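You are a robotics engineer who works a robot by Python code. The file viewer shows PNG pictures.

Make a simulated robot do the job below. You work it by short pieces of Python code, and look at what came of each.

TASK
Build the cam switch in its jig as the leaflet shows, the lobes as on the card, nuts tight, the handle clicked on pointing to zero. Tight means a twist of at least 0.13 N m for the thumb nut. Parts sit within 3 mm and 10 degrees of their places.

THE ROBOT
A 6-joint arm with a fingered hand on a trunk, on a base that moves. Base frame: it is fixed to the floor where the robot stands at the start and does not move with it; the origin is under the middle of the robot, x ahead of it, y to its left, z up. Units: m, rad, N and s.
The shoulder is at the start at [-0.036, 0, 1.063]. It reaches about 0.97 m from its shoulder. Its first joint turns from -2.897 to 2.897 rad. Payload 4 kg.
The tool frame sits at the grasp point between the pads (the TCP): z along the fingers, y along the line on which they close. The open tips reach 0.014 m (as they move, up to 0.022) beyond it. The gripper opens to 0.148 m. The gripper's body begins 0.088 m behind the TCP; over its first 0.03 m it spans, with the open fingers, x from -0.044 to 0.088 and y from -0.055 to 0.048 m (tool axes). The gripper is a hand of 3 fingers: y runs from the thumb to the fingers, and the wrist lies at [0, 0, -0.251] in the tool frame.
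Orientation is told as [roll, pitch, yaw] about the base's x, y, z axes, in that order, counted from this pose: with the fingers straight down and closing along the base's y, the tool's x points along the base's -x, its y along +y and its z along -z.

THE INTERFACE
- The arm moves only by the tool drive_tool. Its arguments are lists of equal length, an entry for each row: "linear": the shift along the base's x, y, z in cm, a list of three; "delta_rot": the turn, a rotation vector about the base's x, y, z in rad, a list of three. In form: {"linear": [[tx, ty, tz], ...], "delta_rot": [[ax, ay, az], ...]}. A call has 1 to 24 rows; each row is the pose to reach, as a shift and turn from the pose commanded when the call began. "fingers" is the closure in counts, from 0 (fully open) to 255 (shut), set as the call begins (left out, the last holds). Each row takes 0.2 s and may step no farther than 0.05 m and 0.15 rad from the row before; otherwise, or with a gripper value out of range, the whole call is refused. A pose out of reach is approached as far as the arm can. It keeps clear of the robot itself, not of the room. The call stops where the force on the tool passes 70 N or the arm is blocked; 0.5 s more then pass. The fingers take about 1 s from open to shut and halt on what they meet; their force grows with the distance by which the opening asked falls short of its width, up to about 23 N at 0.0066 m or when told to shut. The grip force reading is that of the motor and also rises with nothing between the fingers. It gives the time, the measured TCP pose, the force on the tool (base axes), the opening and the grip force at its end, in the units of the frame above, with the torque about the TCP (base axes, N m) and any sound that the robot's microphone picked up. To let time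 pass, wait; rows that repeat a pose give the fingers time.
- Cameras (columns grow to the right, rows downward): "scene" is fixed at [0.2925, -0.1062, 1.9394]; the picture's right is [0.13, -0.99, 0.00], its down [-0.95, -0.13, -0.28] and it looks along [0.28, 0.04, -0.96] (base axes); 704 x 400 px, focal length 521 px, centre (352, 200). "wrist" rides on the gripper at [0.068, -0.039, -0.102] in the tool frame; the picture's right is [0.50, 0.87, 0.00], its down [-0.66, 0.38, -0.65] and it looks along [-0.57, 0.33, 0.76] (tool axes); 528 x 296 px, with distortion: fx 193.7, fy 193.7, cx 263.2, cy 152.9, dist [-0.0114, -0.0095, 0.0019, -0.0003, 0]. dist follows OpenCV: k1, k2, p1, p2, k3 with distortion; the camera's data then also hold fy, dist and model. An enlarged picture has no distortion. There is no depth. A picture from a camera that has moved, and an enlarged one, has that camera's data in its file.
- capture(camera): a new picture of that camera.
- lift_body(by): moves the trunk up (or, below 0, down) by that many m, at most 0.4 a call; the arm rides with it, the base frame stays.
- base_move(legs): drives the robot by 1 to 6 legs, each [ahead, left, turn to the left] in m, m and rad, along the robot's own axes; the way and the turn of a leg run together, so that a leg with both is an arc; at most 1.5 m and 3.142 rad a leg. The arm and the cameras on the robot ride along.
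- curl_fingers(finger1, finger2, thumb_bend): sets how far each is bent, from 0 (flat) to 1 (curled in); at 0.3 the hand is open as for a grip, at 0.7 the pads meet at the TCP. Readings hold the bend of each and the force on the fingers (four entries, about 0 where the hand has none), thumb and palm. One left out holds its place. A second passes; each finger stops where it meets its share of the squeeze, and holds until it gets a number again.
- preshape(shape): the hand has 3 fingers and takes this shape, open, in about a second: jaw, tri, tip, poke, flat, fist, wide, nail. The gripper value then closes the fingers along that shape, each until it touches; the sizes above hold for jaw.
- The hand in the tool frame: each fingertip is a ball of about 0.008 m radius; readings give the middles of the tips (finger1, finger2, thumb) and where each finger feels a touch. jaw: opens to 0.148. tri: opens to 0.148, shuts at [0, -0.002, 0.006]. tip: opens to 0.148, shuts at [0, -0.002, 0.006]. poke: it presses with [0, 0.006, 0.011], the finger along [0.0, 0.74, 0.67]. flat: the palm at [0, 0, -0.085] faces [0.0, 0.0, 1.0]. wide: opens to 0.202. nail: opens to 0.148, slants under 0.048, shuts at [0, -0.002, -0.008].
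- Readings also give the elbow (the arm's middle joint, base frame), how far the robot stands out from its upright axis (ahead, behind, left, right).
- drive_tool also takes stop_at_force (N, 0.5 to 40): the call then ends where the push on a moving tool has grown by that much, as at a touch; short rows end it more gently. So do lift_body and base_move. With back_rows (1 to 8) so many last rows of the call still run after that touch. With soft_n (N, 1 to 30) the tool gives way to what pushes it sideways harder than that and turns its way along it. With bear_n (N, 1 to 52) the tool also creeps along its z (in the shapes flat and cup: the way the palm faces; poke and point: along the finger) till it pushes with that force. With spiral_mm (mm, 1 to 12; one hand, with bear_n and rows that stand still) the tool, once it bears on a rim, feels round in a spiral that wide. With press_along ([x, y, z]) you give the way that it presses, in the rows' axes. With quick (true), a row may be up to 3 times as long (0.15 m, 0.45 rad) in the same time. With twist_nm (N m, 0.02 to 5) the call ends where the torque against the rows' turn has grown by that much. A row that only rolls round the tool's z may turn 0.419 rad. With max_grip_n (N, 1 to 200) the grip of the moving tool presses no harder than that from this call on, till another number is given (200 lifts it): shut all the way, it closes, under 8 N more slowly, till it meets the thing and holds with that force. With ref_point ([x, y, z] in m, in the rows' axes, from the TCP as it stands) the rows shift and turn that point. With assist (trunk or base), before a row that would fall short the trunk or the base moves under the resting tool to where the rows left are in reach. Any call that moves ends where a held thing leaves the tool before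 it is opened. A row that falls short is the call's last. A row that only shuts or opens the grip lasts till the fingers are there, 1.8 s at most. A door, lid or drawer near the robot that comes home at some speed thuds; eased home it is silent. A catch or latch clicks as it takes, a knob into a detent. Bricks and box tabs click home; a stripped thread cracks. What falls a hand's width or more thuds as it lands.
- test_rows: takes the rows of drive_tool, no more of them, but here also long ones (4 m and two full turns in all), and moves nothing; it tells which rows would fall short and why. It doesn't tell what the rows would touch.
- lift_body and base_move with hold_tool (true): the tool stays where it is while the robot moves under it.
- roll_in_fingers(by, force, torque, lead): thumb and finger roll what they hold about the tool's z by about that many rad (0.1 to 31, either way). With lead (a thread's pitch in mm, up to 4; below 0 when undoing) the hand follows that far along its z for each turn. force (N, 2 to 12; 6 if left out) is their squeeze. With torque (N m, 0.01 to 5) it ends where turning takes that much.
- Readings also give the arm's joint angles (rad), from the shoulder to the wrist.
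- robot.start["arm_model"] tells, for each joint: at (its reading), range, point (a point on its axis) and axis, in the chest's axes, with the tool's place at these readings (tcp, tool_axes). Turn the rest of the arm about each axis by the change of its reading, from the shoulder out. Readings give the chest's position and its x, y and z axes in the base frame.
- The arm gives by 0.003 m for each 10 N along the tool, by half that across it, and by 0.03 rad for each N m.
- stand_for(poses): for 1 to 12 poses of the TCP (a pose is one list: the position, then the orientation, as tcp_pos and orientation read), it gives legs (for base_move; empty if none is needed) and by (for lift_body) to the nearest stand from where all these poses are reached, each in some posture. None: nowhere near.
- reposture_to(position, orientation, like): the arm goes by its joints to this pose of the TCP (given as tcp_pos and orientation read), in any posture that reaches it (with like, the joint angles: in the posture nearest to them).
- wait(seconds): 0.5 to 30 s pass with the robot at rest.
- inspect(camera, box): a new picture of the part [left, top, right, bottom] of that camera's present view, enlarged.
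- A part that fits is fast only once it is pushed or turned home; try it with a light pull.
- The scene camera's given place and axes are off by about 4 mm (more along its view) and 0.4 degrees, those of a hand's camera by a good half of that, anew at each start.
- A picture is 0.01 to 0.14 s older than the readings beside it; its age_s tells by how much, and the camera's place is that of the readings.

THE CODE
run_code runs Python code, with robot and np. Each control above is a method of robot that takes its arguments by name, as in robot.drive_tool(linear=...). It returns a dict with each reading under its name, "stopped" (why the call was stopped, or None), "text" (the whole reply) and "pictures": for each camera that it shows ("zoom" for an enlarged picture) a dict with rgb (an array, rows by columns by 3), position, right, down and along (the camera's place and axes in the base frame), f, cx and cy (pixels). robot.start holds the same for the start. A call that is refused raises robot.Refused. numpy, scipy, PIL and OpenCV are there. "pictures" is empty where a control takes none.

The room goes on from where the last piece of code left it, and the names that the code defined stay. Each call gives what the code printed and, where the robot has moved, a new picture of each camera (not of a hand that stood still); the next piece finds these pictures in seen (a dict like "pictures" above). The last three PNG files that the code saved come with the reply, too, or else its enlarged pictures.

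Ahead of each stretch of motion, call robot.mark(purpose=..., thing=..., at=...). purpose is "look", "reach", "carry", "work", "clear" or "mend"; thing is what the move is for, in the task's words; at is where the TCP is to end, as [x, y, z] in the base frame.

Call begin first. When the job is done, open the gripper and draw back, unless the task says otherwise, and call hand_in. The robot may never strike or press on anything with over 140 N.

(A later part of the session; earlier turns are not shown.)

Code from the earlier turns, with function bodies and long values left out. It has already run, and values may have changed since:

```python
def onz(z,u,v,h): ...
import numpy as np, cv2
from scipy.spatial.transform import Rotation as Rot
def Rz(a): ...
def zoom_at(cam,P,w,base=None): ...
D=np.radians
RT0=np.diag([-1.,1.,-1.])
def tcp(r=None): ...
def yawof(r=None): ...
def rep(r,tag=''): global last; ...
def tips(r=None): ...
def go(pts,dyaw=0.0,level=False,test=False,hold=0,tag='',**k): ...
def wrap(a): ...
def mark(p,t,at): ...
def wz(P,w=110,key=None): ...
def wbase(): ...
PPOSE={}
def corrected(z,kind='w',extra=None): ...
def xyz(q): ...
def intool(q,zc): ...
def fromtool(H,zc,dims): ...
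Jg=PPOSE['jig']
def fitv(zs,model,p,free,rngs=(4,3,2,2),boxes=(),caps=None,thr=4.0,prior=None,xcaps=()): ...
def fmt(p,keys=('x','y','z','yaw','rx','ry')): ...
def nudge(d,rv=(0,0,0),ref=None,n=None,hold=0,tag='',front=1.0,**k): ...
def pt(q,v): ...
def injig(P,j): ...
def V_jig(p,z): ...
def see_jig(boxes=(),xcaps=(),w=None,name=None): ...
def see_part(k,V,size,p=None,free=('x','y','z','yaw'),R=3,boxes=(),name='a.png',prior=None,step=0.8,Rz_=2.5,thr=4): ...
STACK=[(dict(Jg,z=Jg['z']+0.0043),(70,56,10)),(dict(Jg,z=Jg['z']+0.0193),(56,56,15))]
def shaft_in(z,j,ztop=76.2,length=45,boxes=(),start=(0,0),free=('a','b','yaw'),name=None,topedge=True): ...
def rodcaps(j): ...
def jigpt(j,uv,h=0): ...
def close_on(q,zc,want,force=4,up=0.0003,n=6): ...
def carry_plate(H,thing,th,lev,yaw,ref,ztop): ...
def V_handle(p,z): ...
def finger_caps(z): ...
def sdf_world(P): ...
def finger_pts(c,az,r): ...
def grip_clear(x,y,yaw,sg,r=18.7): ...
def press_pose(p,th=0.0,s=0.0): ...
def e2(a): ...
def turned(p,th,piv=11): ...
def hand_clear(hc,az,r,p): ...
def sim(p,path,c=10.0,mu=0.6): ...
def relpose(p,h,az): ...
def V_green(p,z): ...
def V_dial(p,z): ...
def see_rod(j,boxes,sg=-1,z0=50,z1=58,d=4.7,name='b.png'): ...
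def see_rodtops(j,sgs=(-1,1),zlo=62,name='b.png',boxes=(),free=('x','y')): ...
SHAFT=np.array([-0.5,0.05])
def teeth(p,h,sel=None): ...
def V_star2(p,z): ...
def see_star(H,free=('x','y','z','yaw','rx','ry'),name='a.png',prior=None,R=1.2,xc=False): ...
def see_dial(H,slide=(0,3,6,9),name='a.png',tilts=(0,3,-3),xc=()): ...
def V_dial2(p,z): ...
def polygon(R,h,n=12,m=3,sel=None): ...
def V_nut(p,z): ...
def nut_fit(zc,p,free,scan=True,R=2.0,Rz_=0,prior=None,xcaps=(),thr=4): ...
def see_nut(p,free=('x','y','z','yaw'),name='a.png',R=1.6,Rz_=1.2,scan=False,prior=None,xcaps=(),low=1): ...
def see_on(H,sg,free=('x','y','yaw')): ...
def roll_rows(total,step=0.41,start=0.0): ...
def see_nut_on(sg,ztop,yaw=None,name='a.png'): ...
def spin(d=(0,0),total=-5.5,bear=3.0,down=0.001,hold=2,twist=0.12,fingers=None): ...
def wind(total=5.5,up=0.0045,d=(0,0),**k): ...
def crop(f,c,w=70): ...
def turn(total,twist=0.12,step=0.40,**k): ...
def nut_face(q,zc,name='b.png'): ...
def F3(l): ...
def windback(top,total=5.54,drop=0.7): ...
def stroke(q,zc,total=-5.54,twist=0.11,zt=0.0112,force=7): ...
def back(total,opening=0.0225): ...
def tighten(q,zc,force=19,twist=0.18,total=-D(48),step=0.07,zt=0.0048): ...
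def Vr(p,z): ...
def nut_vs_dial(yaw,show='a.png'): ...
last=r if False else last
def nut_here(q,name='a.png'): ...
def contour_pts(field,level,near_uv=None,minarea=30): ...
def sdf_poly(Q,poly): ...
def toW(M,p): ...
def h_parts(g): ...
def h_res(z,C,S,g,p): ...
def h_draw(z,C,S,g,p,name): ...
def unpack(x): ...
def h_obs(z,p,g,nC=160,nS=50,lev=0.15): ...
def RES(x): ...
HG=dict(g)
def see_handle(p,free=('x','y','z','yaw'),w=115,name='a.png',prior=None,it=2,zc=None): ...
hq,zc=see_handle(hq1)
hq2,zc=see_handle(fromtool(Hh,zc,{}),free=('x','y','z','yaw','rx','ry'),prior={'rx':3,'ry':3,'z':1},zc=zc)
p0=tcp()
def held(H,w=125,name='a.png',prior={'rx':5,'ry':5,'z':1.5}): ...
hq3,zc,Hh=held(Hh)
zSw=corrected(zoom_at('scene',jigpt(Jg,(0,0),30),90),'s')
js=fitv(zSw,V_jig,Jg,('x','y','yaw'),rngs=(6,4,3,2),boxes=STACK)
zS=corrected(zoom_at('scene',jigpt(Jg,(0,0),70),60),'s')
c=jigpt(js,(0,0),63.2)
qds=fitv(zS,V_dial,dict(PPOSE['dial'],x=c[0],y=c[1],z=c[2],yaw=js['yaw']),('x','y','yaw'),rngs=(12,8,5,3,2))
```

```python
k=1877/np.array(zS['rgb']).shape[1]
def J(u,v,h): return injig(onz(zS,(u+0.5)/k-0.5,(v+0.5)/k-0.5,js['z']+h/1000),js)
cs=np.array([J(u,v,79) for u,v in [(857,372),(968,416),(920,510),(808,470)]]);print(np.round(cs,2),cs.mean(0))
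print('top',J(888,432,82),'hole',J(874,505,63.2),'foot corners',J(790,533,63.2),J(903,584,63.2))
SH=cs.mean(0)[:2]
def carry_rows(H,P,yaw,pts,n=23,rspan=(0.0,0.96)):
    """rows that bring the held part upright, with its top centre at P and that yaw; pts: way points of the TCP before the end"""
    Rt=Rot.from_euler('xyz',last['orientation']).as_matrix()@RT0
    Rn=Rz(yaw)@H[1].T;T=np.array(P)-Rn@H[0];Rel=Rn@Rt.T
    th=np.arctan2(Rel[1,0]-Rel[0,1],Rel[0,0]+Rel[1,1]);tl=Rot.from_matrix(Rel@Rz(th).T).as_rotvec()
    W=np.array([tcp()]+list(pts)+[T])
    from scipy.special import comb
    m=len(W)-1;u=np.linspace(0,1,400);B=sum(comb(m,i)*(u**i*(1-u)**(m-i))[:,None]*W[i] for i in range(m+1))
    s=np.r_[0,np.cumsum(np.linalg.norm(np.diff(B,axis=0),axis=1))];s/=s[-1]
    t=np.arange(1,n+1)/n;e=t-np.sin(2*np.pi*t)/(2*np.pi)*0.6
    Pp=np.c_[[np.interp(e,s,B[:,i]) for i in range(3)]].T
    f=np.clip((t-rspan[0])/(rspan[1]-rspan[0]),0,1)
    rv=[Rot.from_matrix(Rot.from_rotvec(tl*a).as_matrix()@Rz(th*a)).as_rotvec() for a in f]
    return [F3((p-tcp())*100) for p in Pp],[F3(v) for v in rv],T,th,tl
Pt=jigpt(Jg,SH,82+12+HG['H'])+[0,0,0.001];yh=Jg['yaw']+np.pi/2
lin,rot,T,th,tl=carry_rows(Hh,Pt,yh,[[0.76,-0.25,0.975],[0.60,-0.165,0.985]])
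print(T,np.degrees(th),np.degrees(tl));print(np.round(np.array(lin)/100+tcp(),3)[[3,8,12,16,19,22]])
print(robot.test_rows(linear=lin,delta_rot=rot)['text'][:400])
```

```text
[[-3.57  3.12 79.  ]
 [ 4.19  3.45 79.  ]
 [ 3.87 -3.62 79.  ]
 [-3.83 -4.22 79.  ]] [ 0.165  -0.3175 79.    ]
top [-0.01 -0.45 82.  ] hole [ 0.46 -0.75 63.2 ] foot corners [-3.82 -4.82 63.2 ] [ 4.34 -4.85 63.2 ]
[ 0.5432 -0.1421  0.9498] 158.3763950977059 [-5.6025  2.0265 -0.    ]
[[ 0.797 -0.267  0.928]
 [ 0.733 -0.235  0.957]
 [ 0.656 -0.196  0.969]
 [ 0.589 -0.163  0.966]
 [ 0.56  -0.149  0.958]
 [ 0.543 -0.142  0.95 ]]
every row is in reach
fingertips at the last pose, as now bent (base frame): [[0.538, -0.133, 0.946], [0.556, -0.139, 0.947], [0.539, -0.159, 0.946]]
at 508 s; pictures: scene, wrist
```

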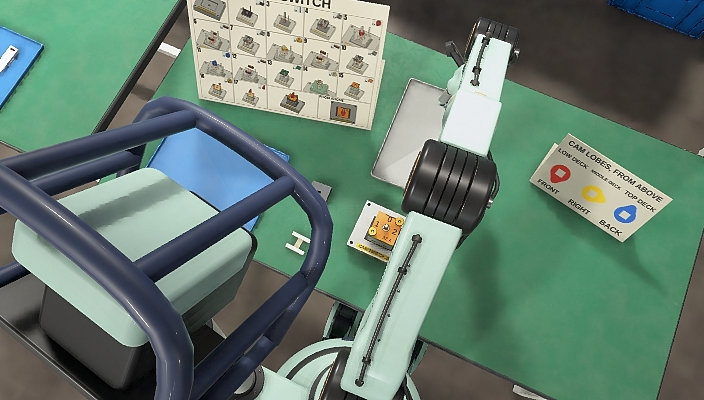

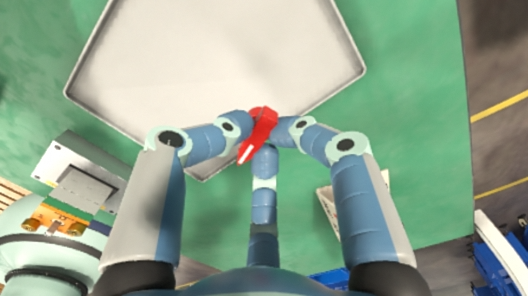

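```python
mark('carry','red handle',T)
r=robot.drive_tool(linear=lin,delta_rot=rot);rep(r,'carry');print(tips())
def held(H,w=125,name='a.png',prior={'rx':5,'ry':5,'z':1.5}):
    Rt=Rot.from_euler('xyz',last['orientation']).as_matrix()@RT0;P=tcp()+Rt@(H[0]+H[1]@np.array([0.002,0,-0.016]))
    zc=corrected(wz(P,w));p,zc=see_handle(fromtool(H,zc,{}),free=('x','y','z','yaw','rx','ry'),prior=prior,zc=zc,name=name,it=3)
    Hn=intool(p,zc);ax=Hn[1][:,2];print('axis in tool (deg)',np.round(np.degrees([np.arctan2(ax[0],-ax[2]),np.arctan2(ax[1],-ax[2])]),2),'bar',np.round(np.degrees(np.arctan2(Hn[1][1,0],Hn[1][0,0])),2))
    return p,zc,Hn
hq4,zc,H4=held(Hh,w=135)
j,zJ=see_jig(STACK,rodcaps(Jg),name='b.png')
print('hub foot in jig',injig(pt(hq4,(0,0,-HG['H'])),j),'top',injig(xyz(hq4),j),'yaw',np.degrees(wrap(hq4['yaw']-j['yaw'])))
```

```text
carry t=513.0 stop: None | tcp [0.5437, -0.1411, 0.9507] ori(deg) [ -6.02   0.57 -16.1 ] F [-0.6, 0.9, 0.2] M [0.03, 0.01, -0.01] | w 0.0156 gf 7.3 ff [4.0, 2.9, 0.0, 0.0, 6.9, 0.1] J7 -1.052
   > touch: [[0.0066, 0.0016, 0.0057], [-0.0095, 0.0023, 0.0039], [-0.0006, -0.01, 0.0051]]
   > joints allow a turn about the tool's z of: [4.014, -1.92]
[[  7.8   8.5   3.9]
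 [-10.    8.1   2.5]
 [ -0.3 -16.    6.3]]
handle {'x': 544.95, 'y': -147.6, 'z': 950.99, 'yaw': -16.47, 'rx': 0.34, 'ry': 0.53} n 165 52 med 1.89 sd [0.1  0.04 0.19 0.16 0.2  0.18] tool [-1.61 -4.83  0.17]
axis in tool (deg) [-0.11 -6.03] bar -179.56
jig x=0.54339 y=-0.14662 z=0.82574 yaw=-106.78d n=211/212 med=0.09 sd=[0.03 0.04 0.12 0.04]
hub foot in jig [ 0.39  1.44 93.86] top [  0.49   1.77 125.25] yaw 90.3080543172201
at 513 s; pictures: scene, wrist, a.png, b.png
```

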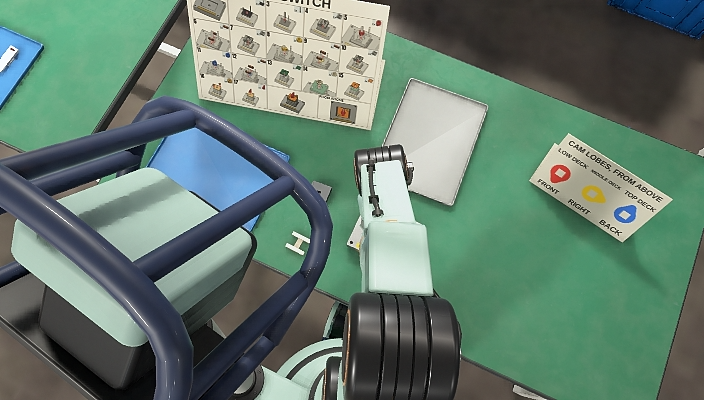

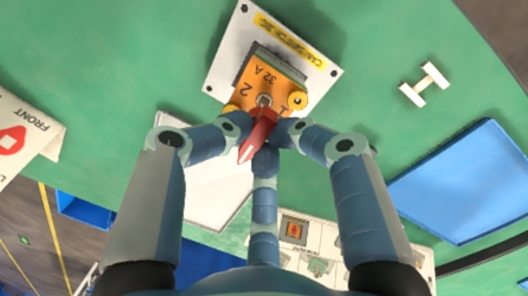

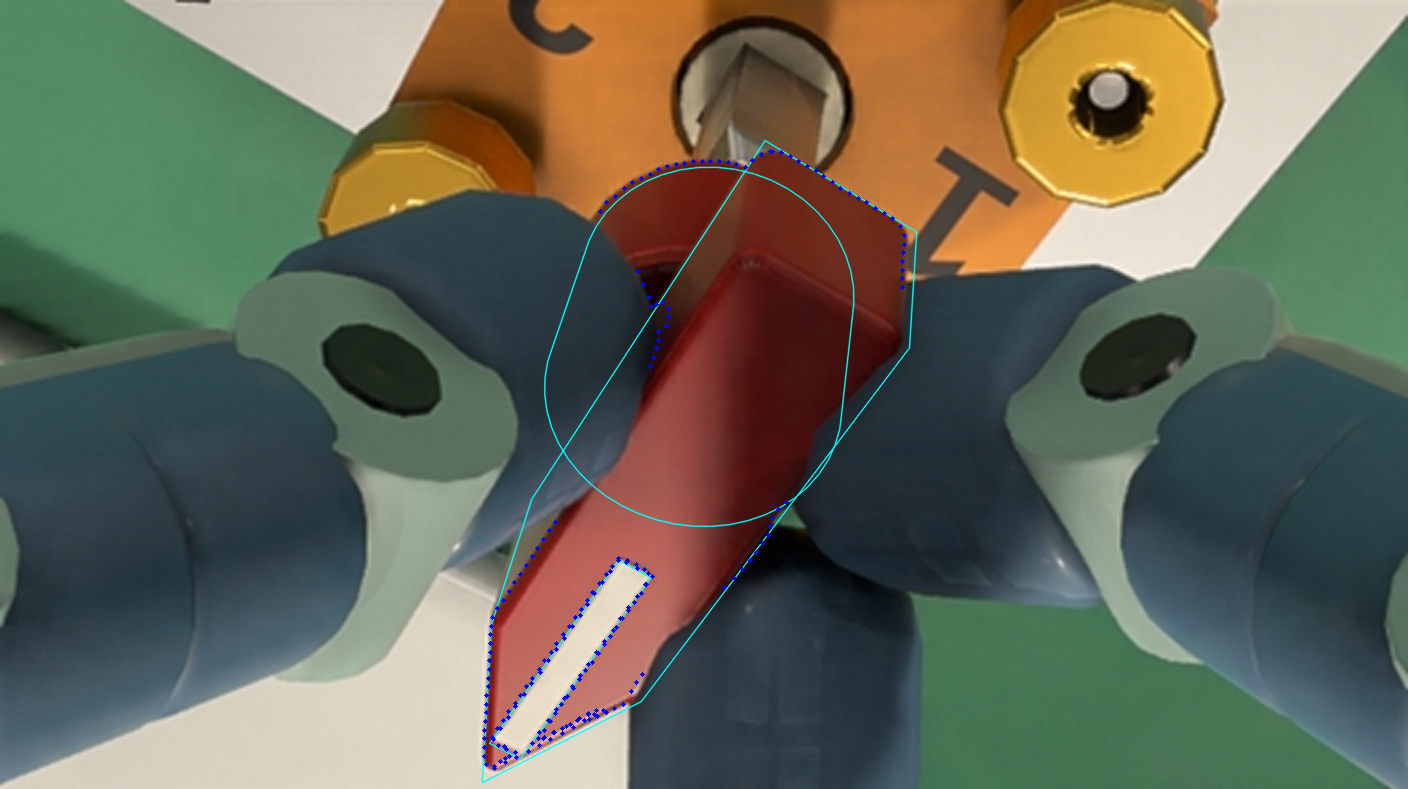

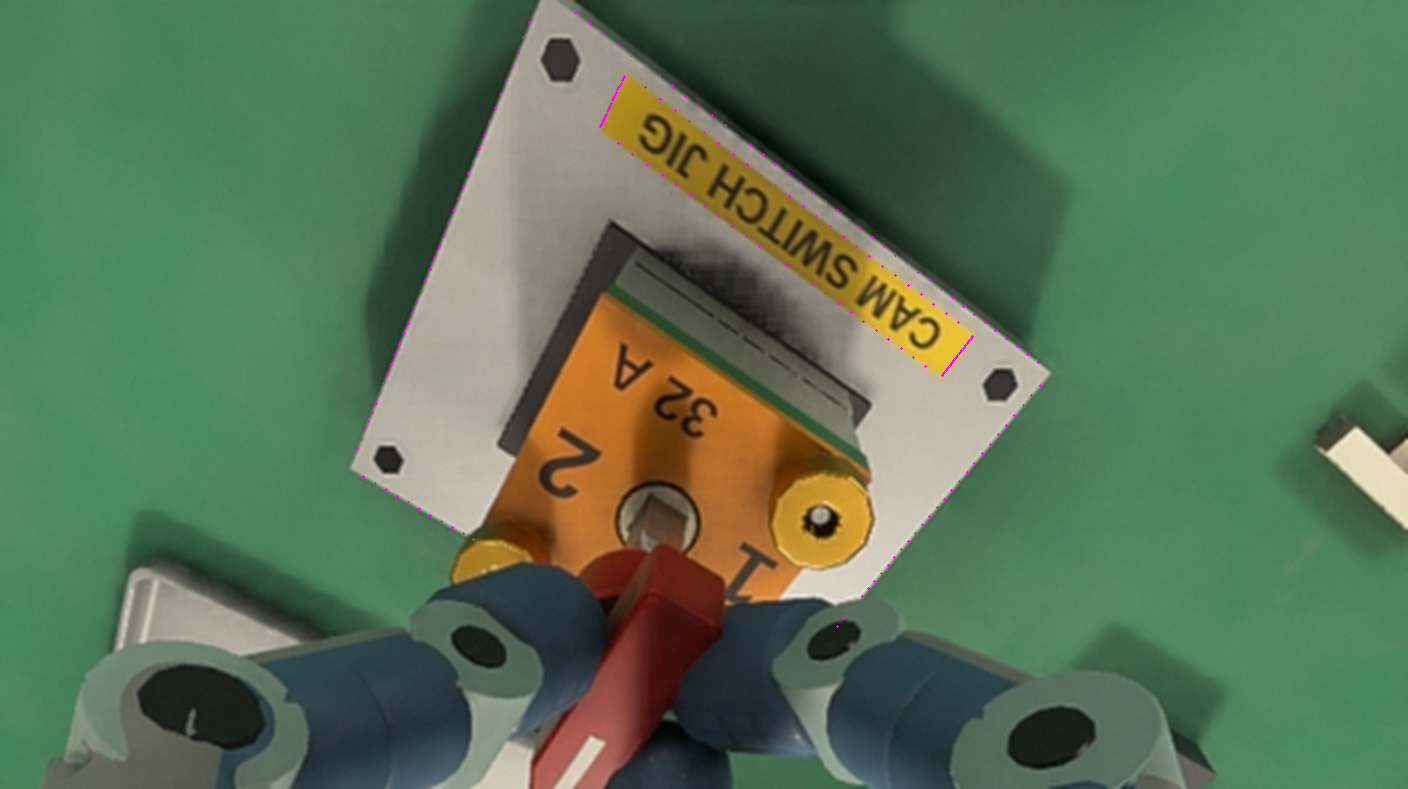

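```python
k=1408/np.array(zc['rgb']).shape[1]
def Jw(u,v,h): return np.round(injig(onz(zc,(u+0.5)/k-0.5,(v+0.5)/k-0.5,j['z']+h/1000),j),2)
print('foot corners',Jw(747,45,63.2),Jw(826,96,63.2),Jw(699,119,63.2),'chamfer corner',Jw(727,127,79),'hole',Jw(762,102,63.2))
SH=np.array([0.15,-0.4]);tgt=jigpt(j,SH,82);b=pt(hq4,(0,0,-HG['H']))
d=tgt-b;d[:2]*=0.8;d[2]+=0.003
mark('carry','red handle',tcp()+d)
nudge(d,n=3,front=0.6,stop_at_force=3)
hq5,zc,H5=held(H4,w=135)
j,zJ=see_jig(STACK,rodcaps(Jg))
print('hub foot in jig',injig(pt(hq5,(0,0,-HG['H'])),j),'top',injig(xyz(hq5),j),'yaw',np.degrees(wrap(hq5['yaw']-j['yaw'])))
```

```text
foot corners [ 4.65 -4.98 63.2 ] [-3.53 -4.83 63.2 ] [ 4.75  3.11 63.2 ] chamfer corner [ 4.48 -4.24 79.  ] hole [ 0.88 -1.29 63.2 ]
nudge mm [-1.36  0.61 -8.86] deg [0. 0. 0.]
 t=514.0 stop: None | tcp [0.544, -0.1424, 0.9407] ori(deg) [ -6.02   0.63 -16.16] F [0.3, -0.7, 0.0] M [0.01, 0.01, -0.02] | w 0.0154 gf 7.2 ff [4.5, 2.6, 0.1, 0.0, 7.0, 0.0] J7 -1.045
   > touch: [[0.0072, 0.0025, 0.0062], [-0.0094, 0.0019, 0.0039], [-0.0005, -0.0095, 0.0049]]
   > joints allow a turn about the tool's z of: [4.014, -1.92]
handle {'x': 545.42, 'y': -148.02, 'z': 942.44, 'yaw': -16.46, 'rx': 0.15, 'ry': 0.63} n 162 53 med 1.43 sd [0.11 0.05 0.2  0.18 0.2  0.18] tool [-1.66 -4.85  0.24]
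axis in tool (deg) [-0.02 -5.86] bar -179.7
jig x=0.54449 y=-0.14690 z=0.82627 yaw=-106.76d n=209/211 med=0.08 sd=[0.03 0.04 0.11 0.04]
hub foot in jig [ 0.83  0.86 84.78] top [  0.8    1.22 116.16] yaw 90.29671266627986
at 514 s; pictures: scene, wrist, a.png
```

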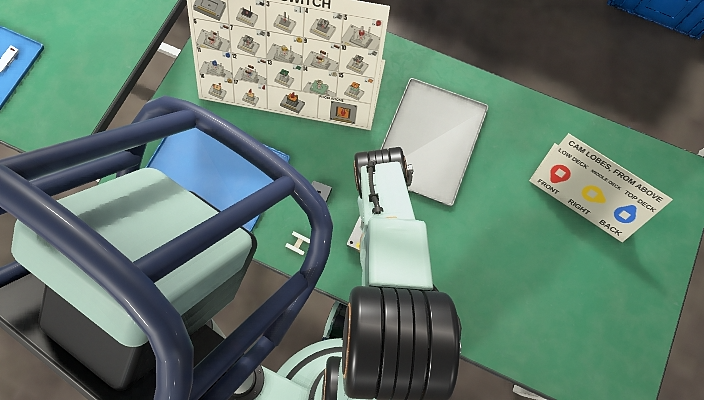

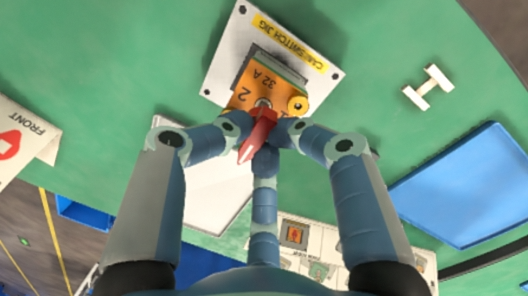

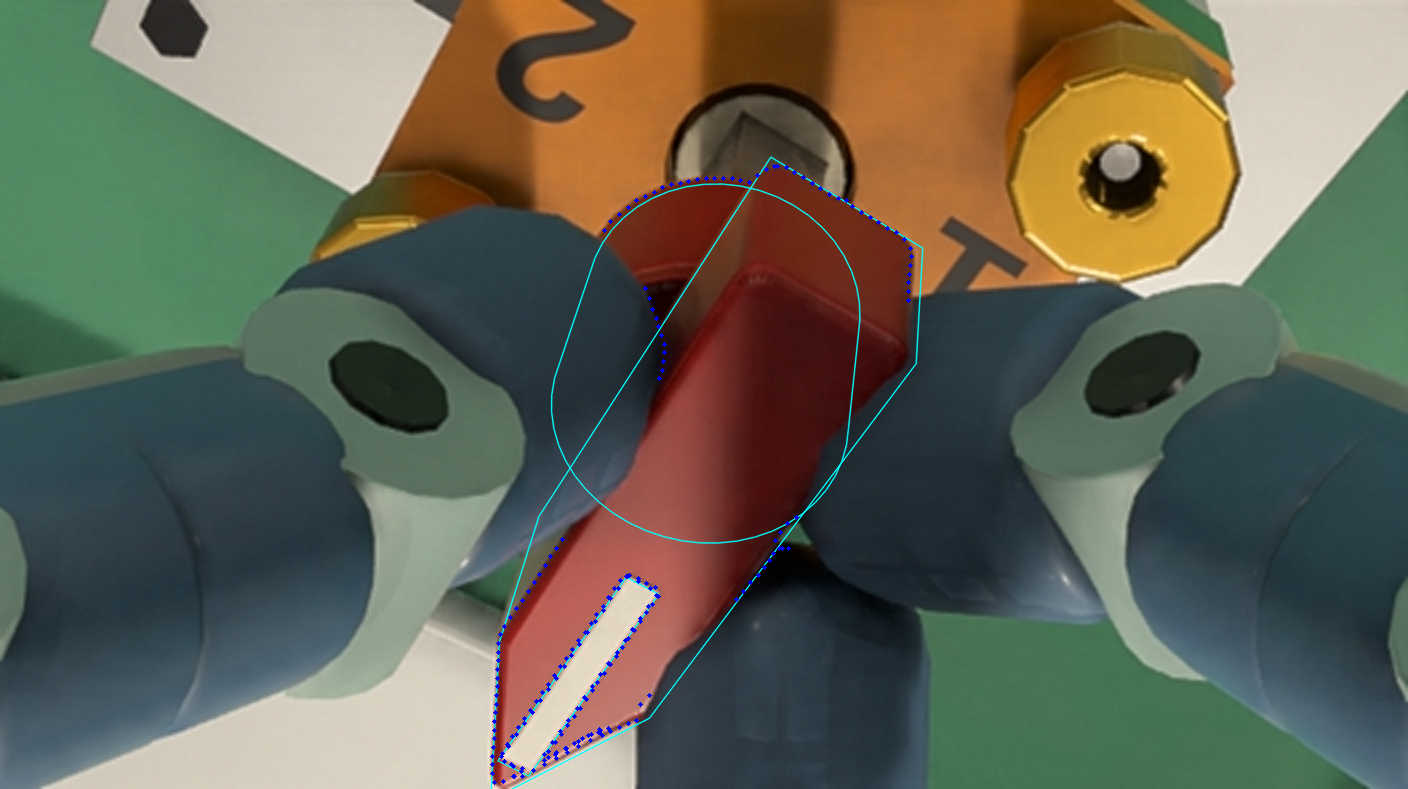

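```python
SH=np.array([0.45,-0.45]);tgt=jigpt(j,SH,82);b=pt(hq5,(0,0,-HG['H']));d=(tgt-b)*0.9
mark('work','red handle',tcp()+[d[0],d[1],-0.020])
zs_=[0,-1.5,-4,-7,-10,-13,-16,-18,-20]
r=robot.drive_tool(linear=[F3([d[0]*100,d[1]*100,z/10]) for z in zs_],delta_rot=[[0,0,0]]*len(zs_),stop_at_force=4);rep(r,'slide');print(tips())
print([l for l in r['text'].split('\n') if 'sound' in l or 'hear' in l or 'click' in l])
hq6,zc,H6=held(H5,w=135)
j,zJ=see_jig(STACK,rodcaps(Jg))
print('hub foot in jig',injig(pt(hq6,(0,0,-HG['H'])),j),'top',injig(xyz(hq6),j),'yaw',np.degrees(wrap(hq6['yaw']-j['yaw'])))
```

```text
slide t=516.6 stop: stopped in row 9: the force on the tool changed by as much as was asked; the commanded pose now lies on the row's line, as far along as the tool got | tcp [0.5409, -0.142, 0.9227] ori(deg) [ -5.79   0.46 -16.33] F [0.0, 0.2, -0.5] M [-0.02, 0.01, 0.0] | w 0.0153 gf 7.0 ff [4.5, 3.1, 0.1, 0.0, 7.3, 0.0] J7 -1.028
   > touch: [[0.0068, 0.0023, 0.0075], [-0.0107, 0.0016, 0.0046], [0.0011, -0.0101, 0.0042]]
   > joints allow a turn about the tool's z of: [4.014, -1.92]
   > heard: snap
   > stopped in row 9: the force on the tool changed by as much as was asked; the commanded pose now lies on the row's line, as far along as the tool got
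[[  7.8   8.5   3.9]
 [-10.    8.1   2.5]
 [ -0.3 -16.    6.3]]
['heard: snap']
handle {'x': 542.76, 'y': -147.3, 'z': 922.9, 'yaw': -17.51, 'rx': 0.28, 'ry': 0.3} n 166 51 med 1.08 sd [0.09 0.04 0.15 0.15 0.23 0.19] tool [-1.64 -4.88  0.56]
axis in tool (deg) [ 0.28 -6.09] bar -178.71
jig x=0.54313 y=-0.14609 z=0.82483 yaw=-106.84d n=208/210 med=0.08 sd=[0.03 0.04 0.11 0.04]
hub foot in jig [ 1.18 -0.2  66.68] top [ 1.27 -0.   98.07] yaw 89.3290549481799
at 517 s; pictures: scene, wrist, a.png
```

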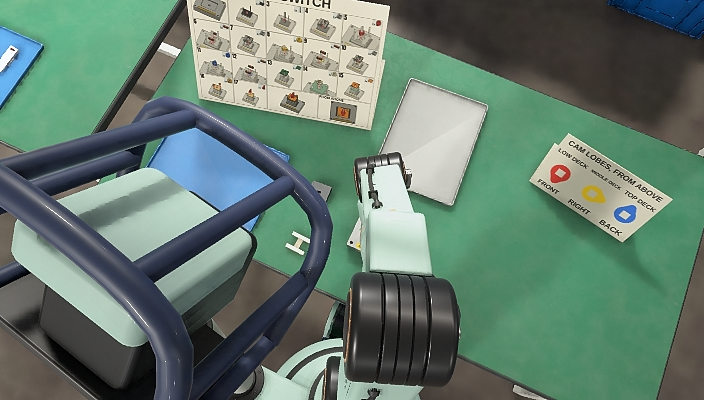

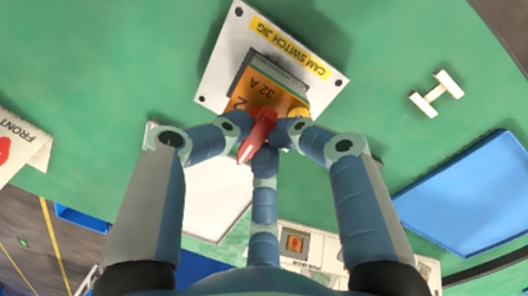

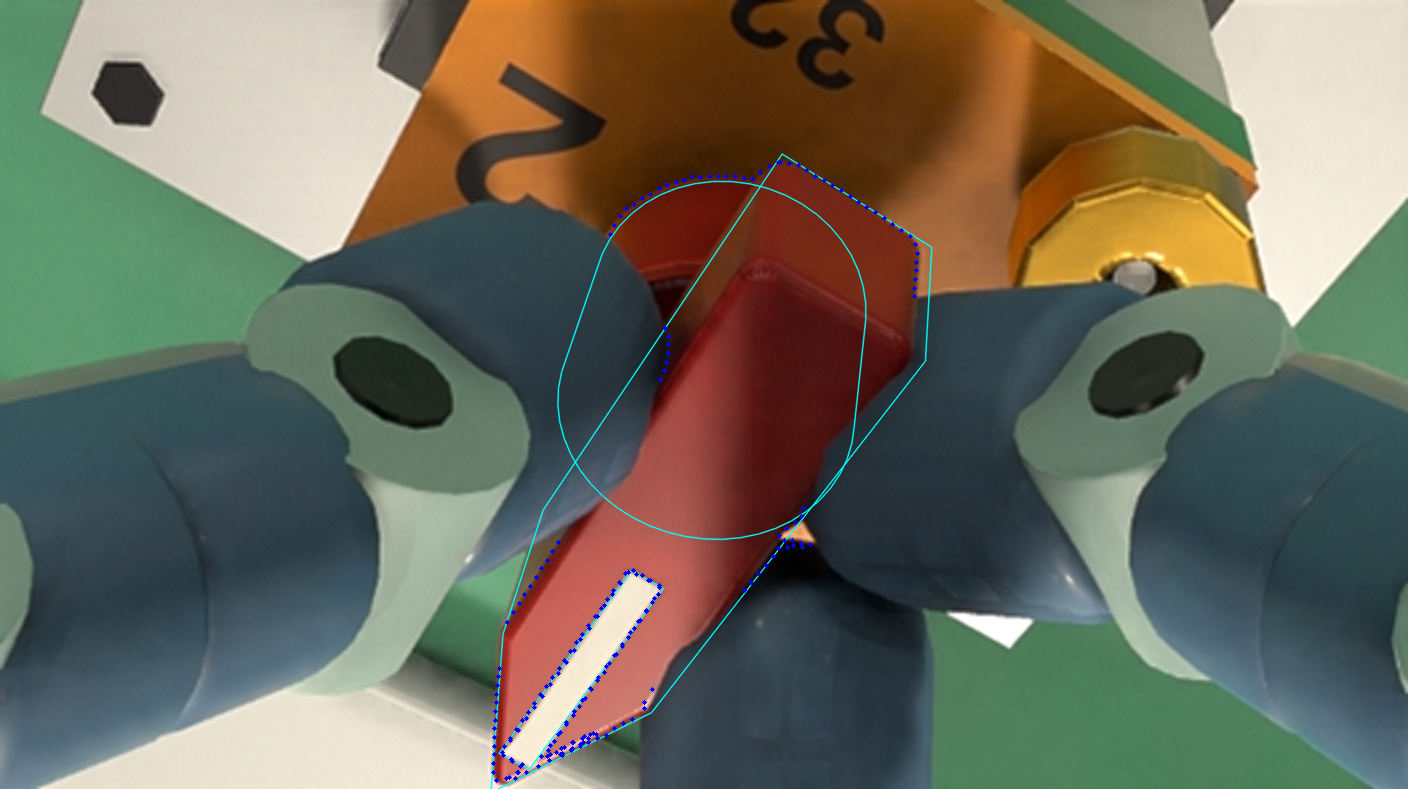

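```python
mark('work','red handle',tcp()+[0,0,-0.003])
zs_=[-1,-2,-3]
r=robot.drive_tool(linear=[F3([0,0,z/10]) for z in zs_],delta_rot=[[0,0,0]]*len(zs_),stop_at_force=6);rep(r,'press');print(tips())
hq7,zc,H7=held(H6,w=135)
j,zJ=see_jig(STACK,rodcaps(Jg))
print('hub foot in jig',injig(pt(hq7,(0,0,-HG['H'])),j),'top',injig(xyz(hq7),j),'yaw',np.degrees(wrap(hq7['yaw']-j['yaw'])))
c=jigpt(j,(0.5,-0.9),63.2);qd,zd=see_part('dial',V_dial,80,p=dict(PPOSE['dial'],x=c[0],y=c[1],z=c[2],yaw=j['yaw']),name='b.png',R=1.6,Rz_=0.8);print(injig(xyz(qd),j))
```

```text
press t=518.1 stop: stopped in row 3: the force on the tool changed by as much as was asked; the commanded pose now lies on the row's line, as far along as the tool got | tcp [0.5412, -0.1402, 0.9238] ori(deg) [ -5.9    0.52 -16.21] F [0.4, -1.0, 0.6] M [0.0, 0.02, 0.03] | w 0.0154 gf 6.7 ff [4.5, 3.2, 0.0, 0.0, 7.6, 0.1] J7 -1.023
   > touch: [[0.0078, 0.0019, 0.0068], [-0.0101, 0.0019, 0.004], [0.0, -0.0099, 0.0048]]
   > joints allow a turn about the tool's z of: [4.014, -1.92]
   > stopped in row 3: the force on the tool changed by as much as was asked; the commanded pose now lies on the row's line, as far along as the tool got
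[[  7.8   8.5   3.9]
 [-10.    8.1   2.5]
 [ -0.3 -16.    6.3]]
handle {'x': 542.55, 'y': -147.24, 'z': 923.19, 'yaw': -17.08, 'rx': -0.07, 'ry': 0.22} n 171 52 med 1.32 sd [0.09 0.04 0.19 0.17 0.22 0.24] tool [-1.59 -4.94  0.2 ]
axis in tool (deg) [ 0.44 -5.76] bar -179.09
jig x=0.54324 y=-0.14703 z=0.82513 yaw=-106.82d n=207/211 med=0.09 sd=[0.03 0.04 0.11 0.04]
hub foot in jig [ 0.48 -0.7  66.67] top [ 0.41 -0.6  98.06] yaw 89.74089871115366
dial x=0.54127 y=-0.14717 z=0.88810 yaw=-106.96d n=58/63 med=0.10 sd=[0.07 0.04 0.26 0.08] | d [-0.96  0.07 -0.23] tool [-0.73 -1.62 35.15]
[ 0.71 -1.84 62.97]
at 518 s; pictures: scene, wrist, a.png, b.png
```

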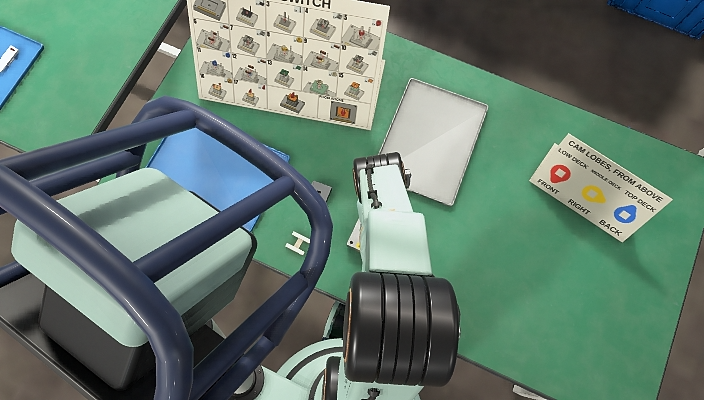

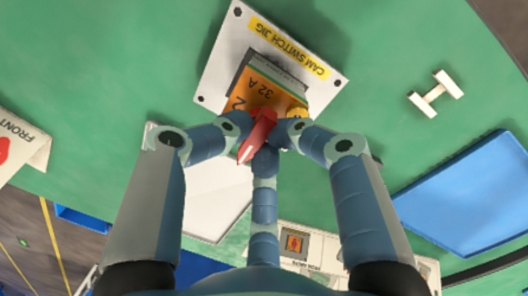

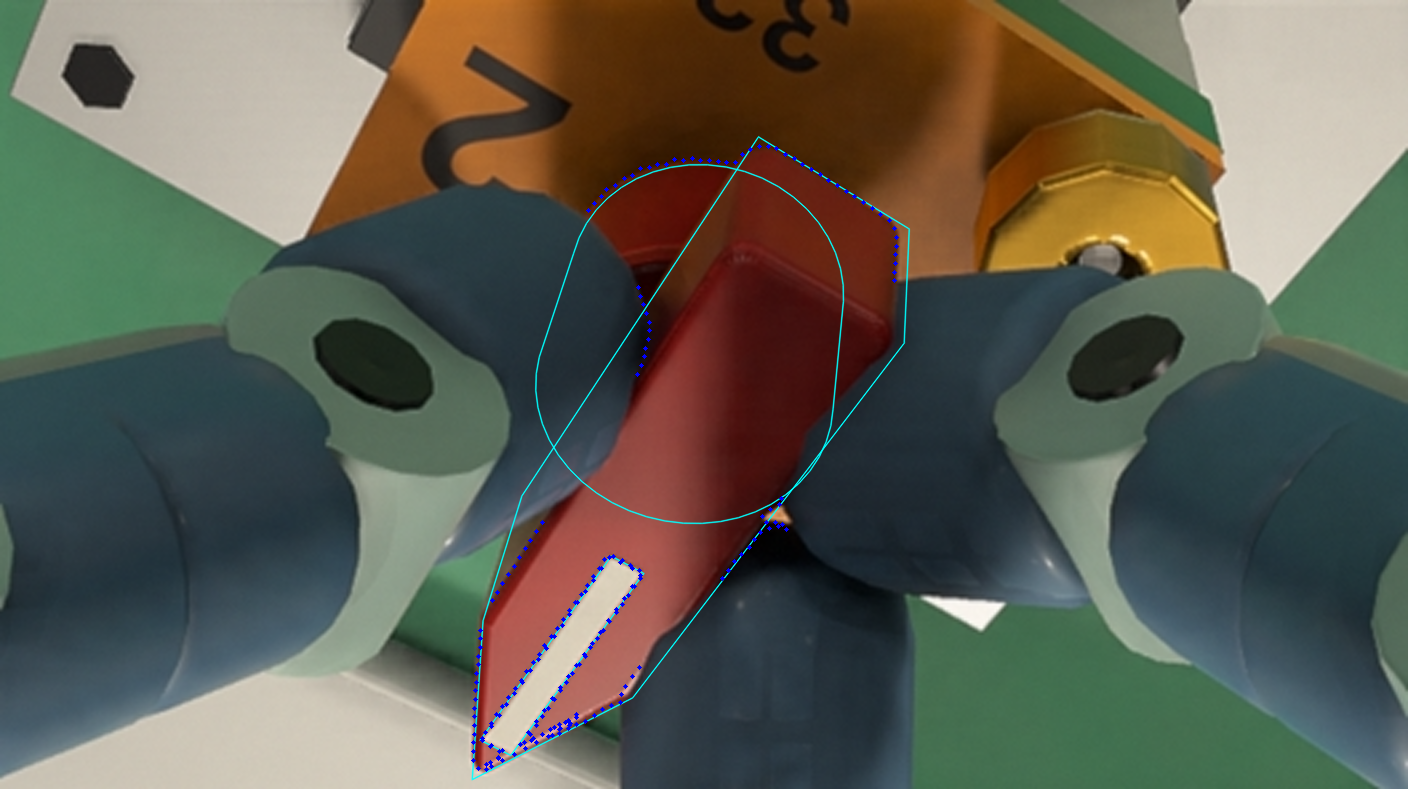

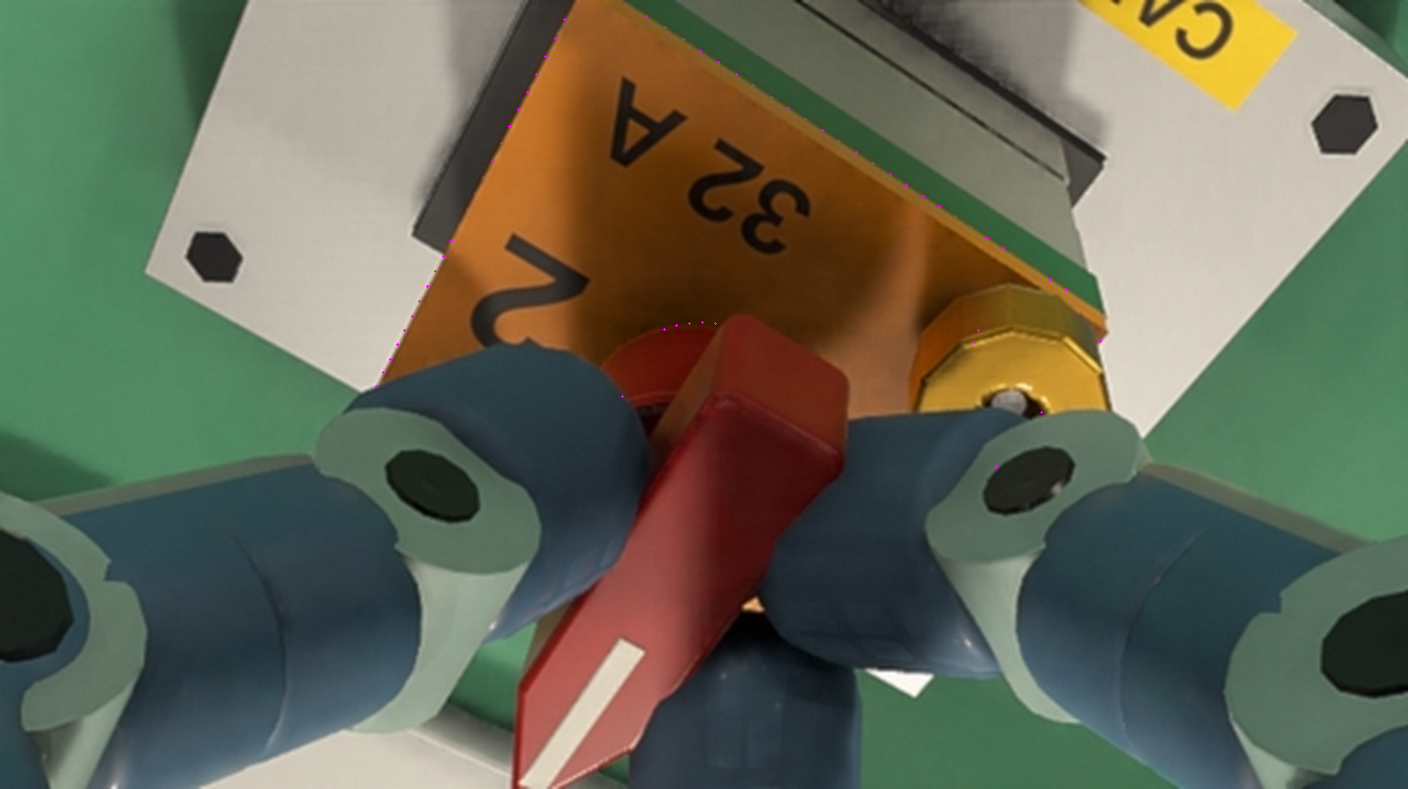

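```python
mark('work','red handle',tcp()+[0,0,0.0025])
z0=tcp()[2];zs_=[0.8,1.6,2.5]
r=robot.drive_tool(linear=[F3([0,0,z/10]) for z in zs_],delta_rot=[[0,0,0]]*len(zs_),stop_at_force=2.5);rep(r,'pull');print(tips())
hq8,zc,H8=held(H7,w=135)
j,zJ=see_jig(STACK,rodcaps(Jg))
print('hub foot in jig',injig(pt(hq8,(0,0,-HG['H'])),j),'top',injig(xyz(hq8),j),'yaw',np.degrees(wrap(hq8['yaw']-j['yaw'])))
c=jigpt(j,(0.5,-0.9),63.8);qd,zd=see_part('dial',V_dial,80,p=dict(PPOSE['dial'],x=c[0],y=c[1],z=c[2],yaw=j['yaw']),name='b.png',R=2.4,Rz_=1.6);print(injig(xyz(qd),j))
```

```text
pull t=518.9 stop: None | tcp [0.5422, -0.1427, 0.9238] ori(deg) [ -5.84   0.52 -16.16] F [0.4, -0.1, 0.3] M [0.01, -0.02, 0.05] | w 0.0153 gf 6.8 ff [4.4, 2.9, 0.0, 0.1, 7.3, 0.0] J7 -1.026
   > touch: [[0.0072, 0.0017, 0.0071], [-0.0098, 0.0022, 0.0042], [0.0005, -0.0102, 0.0053]]
   > joints allow a turn about the tool's z of: [4.014, -1.92]
[[  7.8   8.5   3.9]
 [-10.    8.1   2.5]
 [ -0.3 -16.    6.3]]
handle {'x': 542.29, 'y': -147.2, 'z': 923.93, 'yaw': -16.9, 'rx': 0.37, 'ry': 0.23} n 161 53 med 1.35 sd [0.11 0.04 0.18 0.17 0.22 0.21] tool [-1.68 -4.94  0.55]
axis in tool (deg) [ 0.33 -6.15] bar -179.34
jig x=0.54297 y=-0.14626 z=0.82539 yaw=-106.85d n=208/210 med=0.10 sd=[0.03 0.04 0.11 0.04]
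hub foot in jig [ 0.94 -0.55 67.15] top [ 1.1  -0.38 98.54] yaw 89.95360808023605
dial x=0.54096 y=-0.14643 z=0.88838 yaw=-107.00d n=59/65 med=0.09 sd=[0.07 0.03 0.24 0.08] | d [-1.    0.05 -0.81] tool [-0.59 -0.94 35.88]
[ 0.74 -1.87 62.99]
at 519 s; pictures: scene, wrist, a.png, b.png
```

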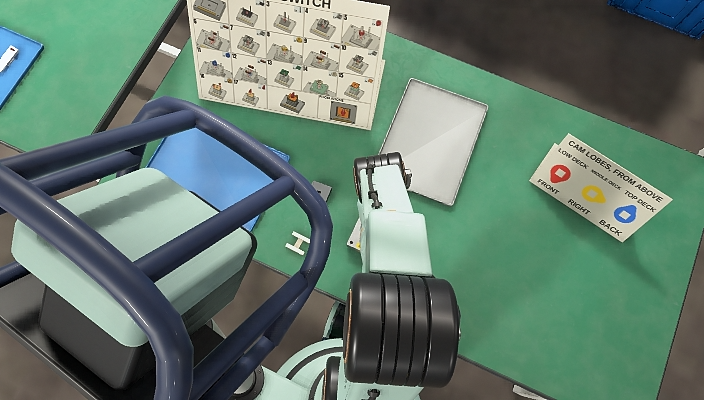

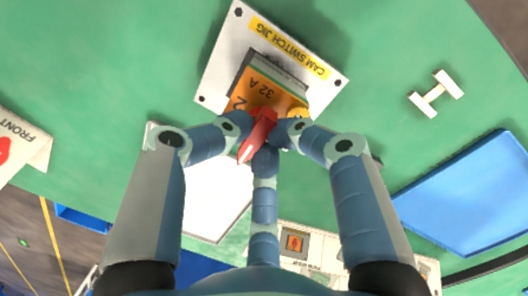

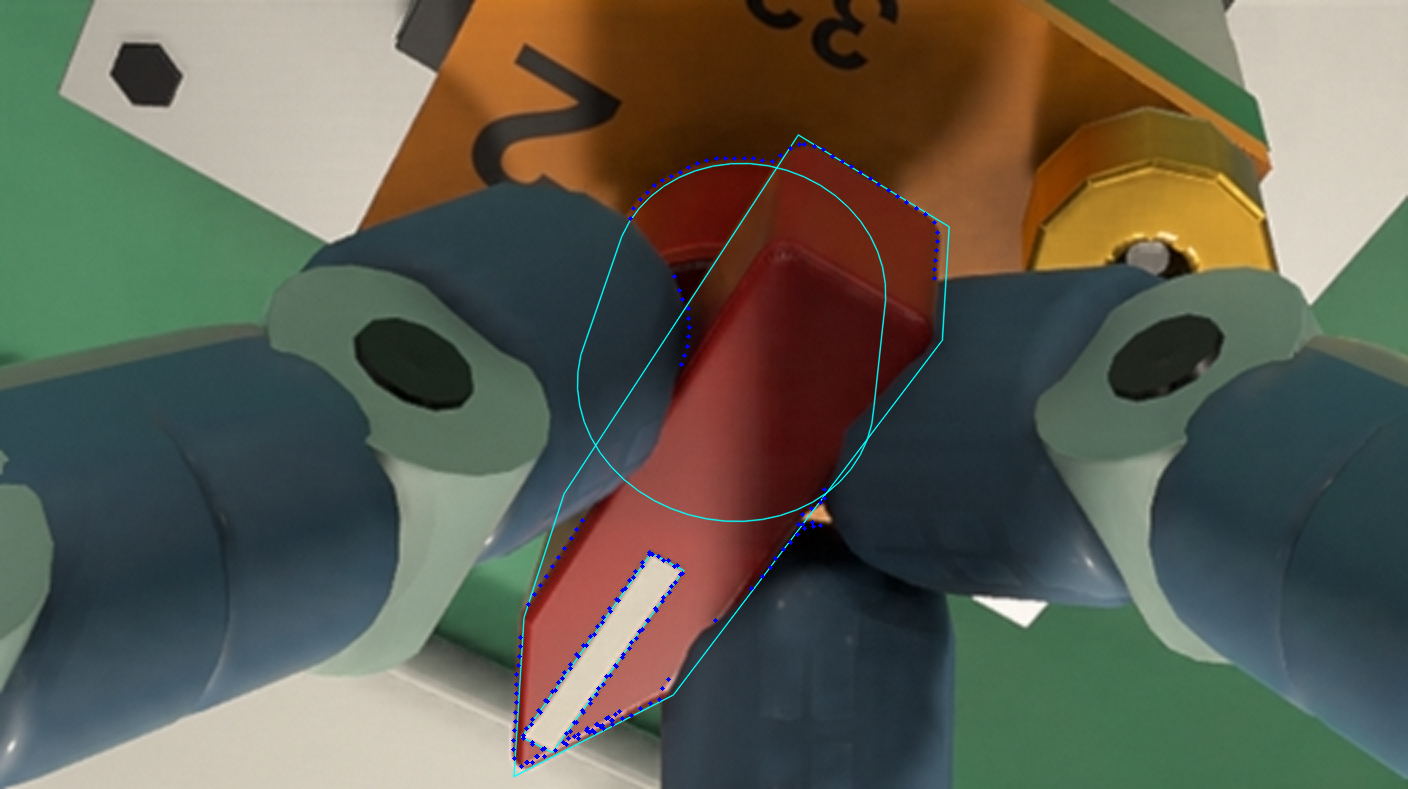

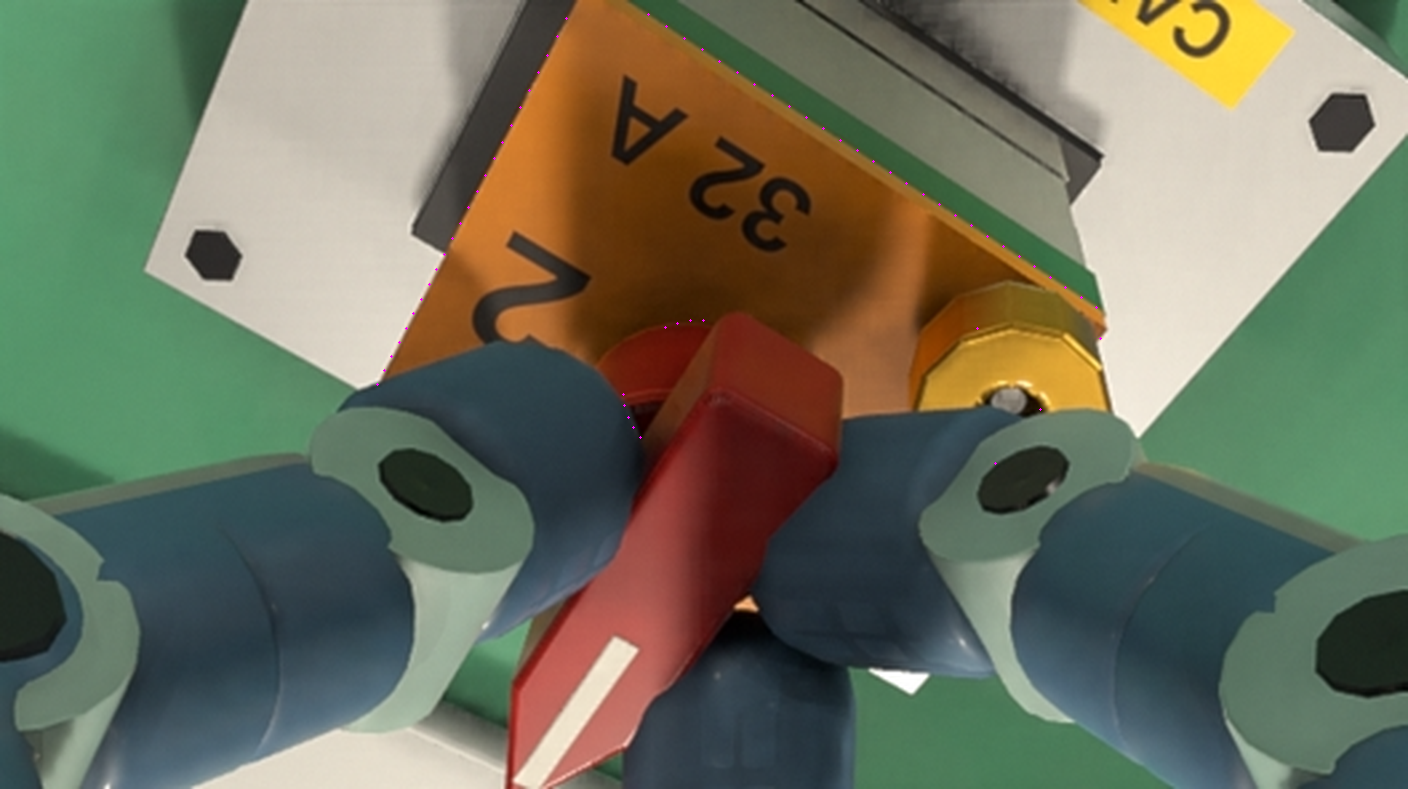

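```python
mark('work','red handle',tcp()+[0,0,0.0025])
zs_=[0.8,1.6,2.5]
r=robot.drive_tool(linear=[F3([0,0,z/10]) for z in zs_],delta_rot=[[0,0,0]]*len(zs_),stop_at_force=2.5);rep(r,'pull');print(tips())
hq9,zc,H9=held(H8,w=135)
j,zJ=see_jig(STACK,rodcaps(Jg))
print('hub foot in jig',injig(pt(hq9,(0,0,-HG['H'])),j),'top',injig(xyz(hq9),j),'yaw',np.degrees(wrap(hq9['yaw']-j['yaw'])))
c=jigpt(j,(0.5,-0.9),63.8);qd,zd=see_part('dial',V_dial,80,p=dict(PPOSE['dial'],x=c[0],y=c[1],z=c[2],yaw=j['yaw']),name='b.png',R=2.4,Rz_=1.6);print(injig(xyz(qd),j))
```

```text
pull t=520.1 stop: stopped in row 3: the force on the tool changed by as much as was asked; the commanded pose now lies on the row's line, as far along as the tool got | tcp [0.5423, -0.1428, 0.9242] ori(deg) [ -5.84   0.52 -16.16] F [-0.2, 0.2, -1.2] M [0.01, 0.01, 0.01] | w 0.0151 gf 7.0 ff [4.1, 2.9, 0.1, 0.0, 7.1, 0.0] J7 -1.028
   > touch: [[0.0067, 0.0022, 0.0057], [-0.0096, 0.0009, 0.0042], [-0.0006, -0.0105, 0.0053]]
   > joints allow a turn about the tool's z of: [4.014, -1.92]
   > stopped in row 3: the force on the tool changed by as much as was asked; the commanded pose now lies on the row's line, as far along as the tool got
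[[  6.7   7.1   4.3]
 [ -8.5   8.5   2.4]
 [ -0.3 -16.    6.3]]
handle {'x': 542.26, 'y': -147.34, 'z': 923.94, 'yaw': -16.66, 'rx': 0.34, 'ry': 0.11} n 171 52 med 1.31 sd [0.1  0.05 0.19 0.18 0.24 0.25] tool [-1.67 -4.99  0.94]
axis in tool (deg) [ 0.46 -6.14] bar -179.55
jig x=0.54285 y=-0.14615 z=0.82542 yaw=-106.86d n=208/209 med=0.07 sd=[0.03 0.03 0.1  0.04]
hub foot in jig [ 1.14 -0.33 67.14] top [ 1.3  -0.22 98.53] yaw 90.20558083269738
dial x=0.54095 y=-0.14635 z=0.88835 yaw=-106.85d n=60/66 med=0.11 sd=[0.1  0.04 0.37 0.08] | d [-0.89  0.02 -0.87] tool [-0.54 -0.79 36.31]
[ 0.74 -1.76 62.93]
at 520 s; pictures: scene, wrist, a.png, b.png
```

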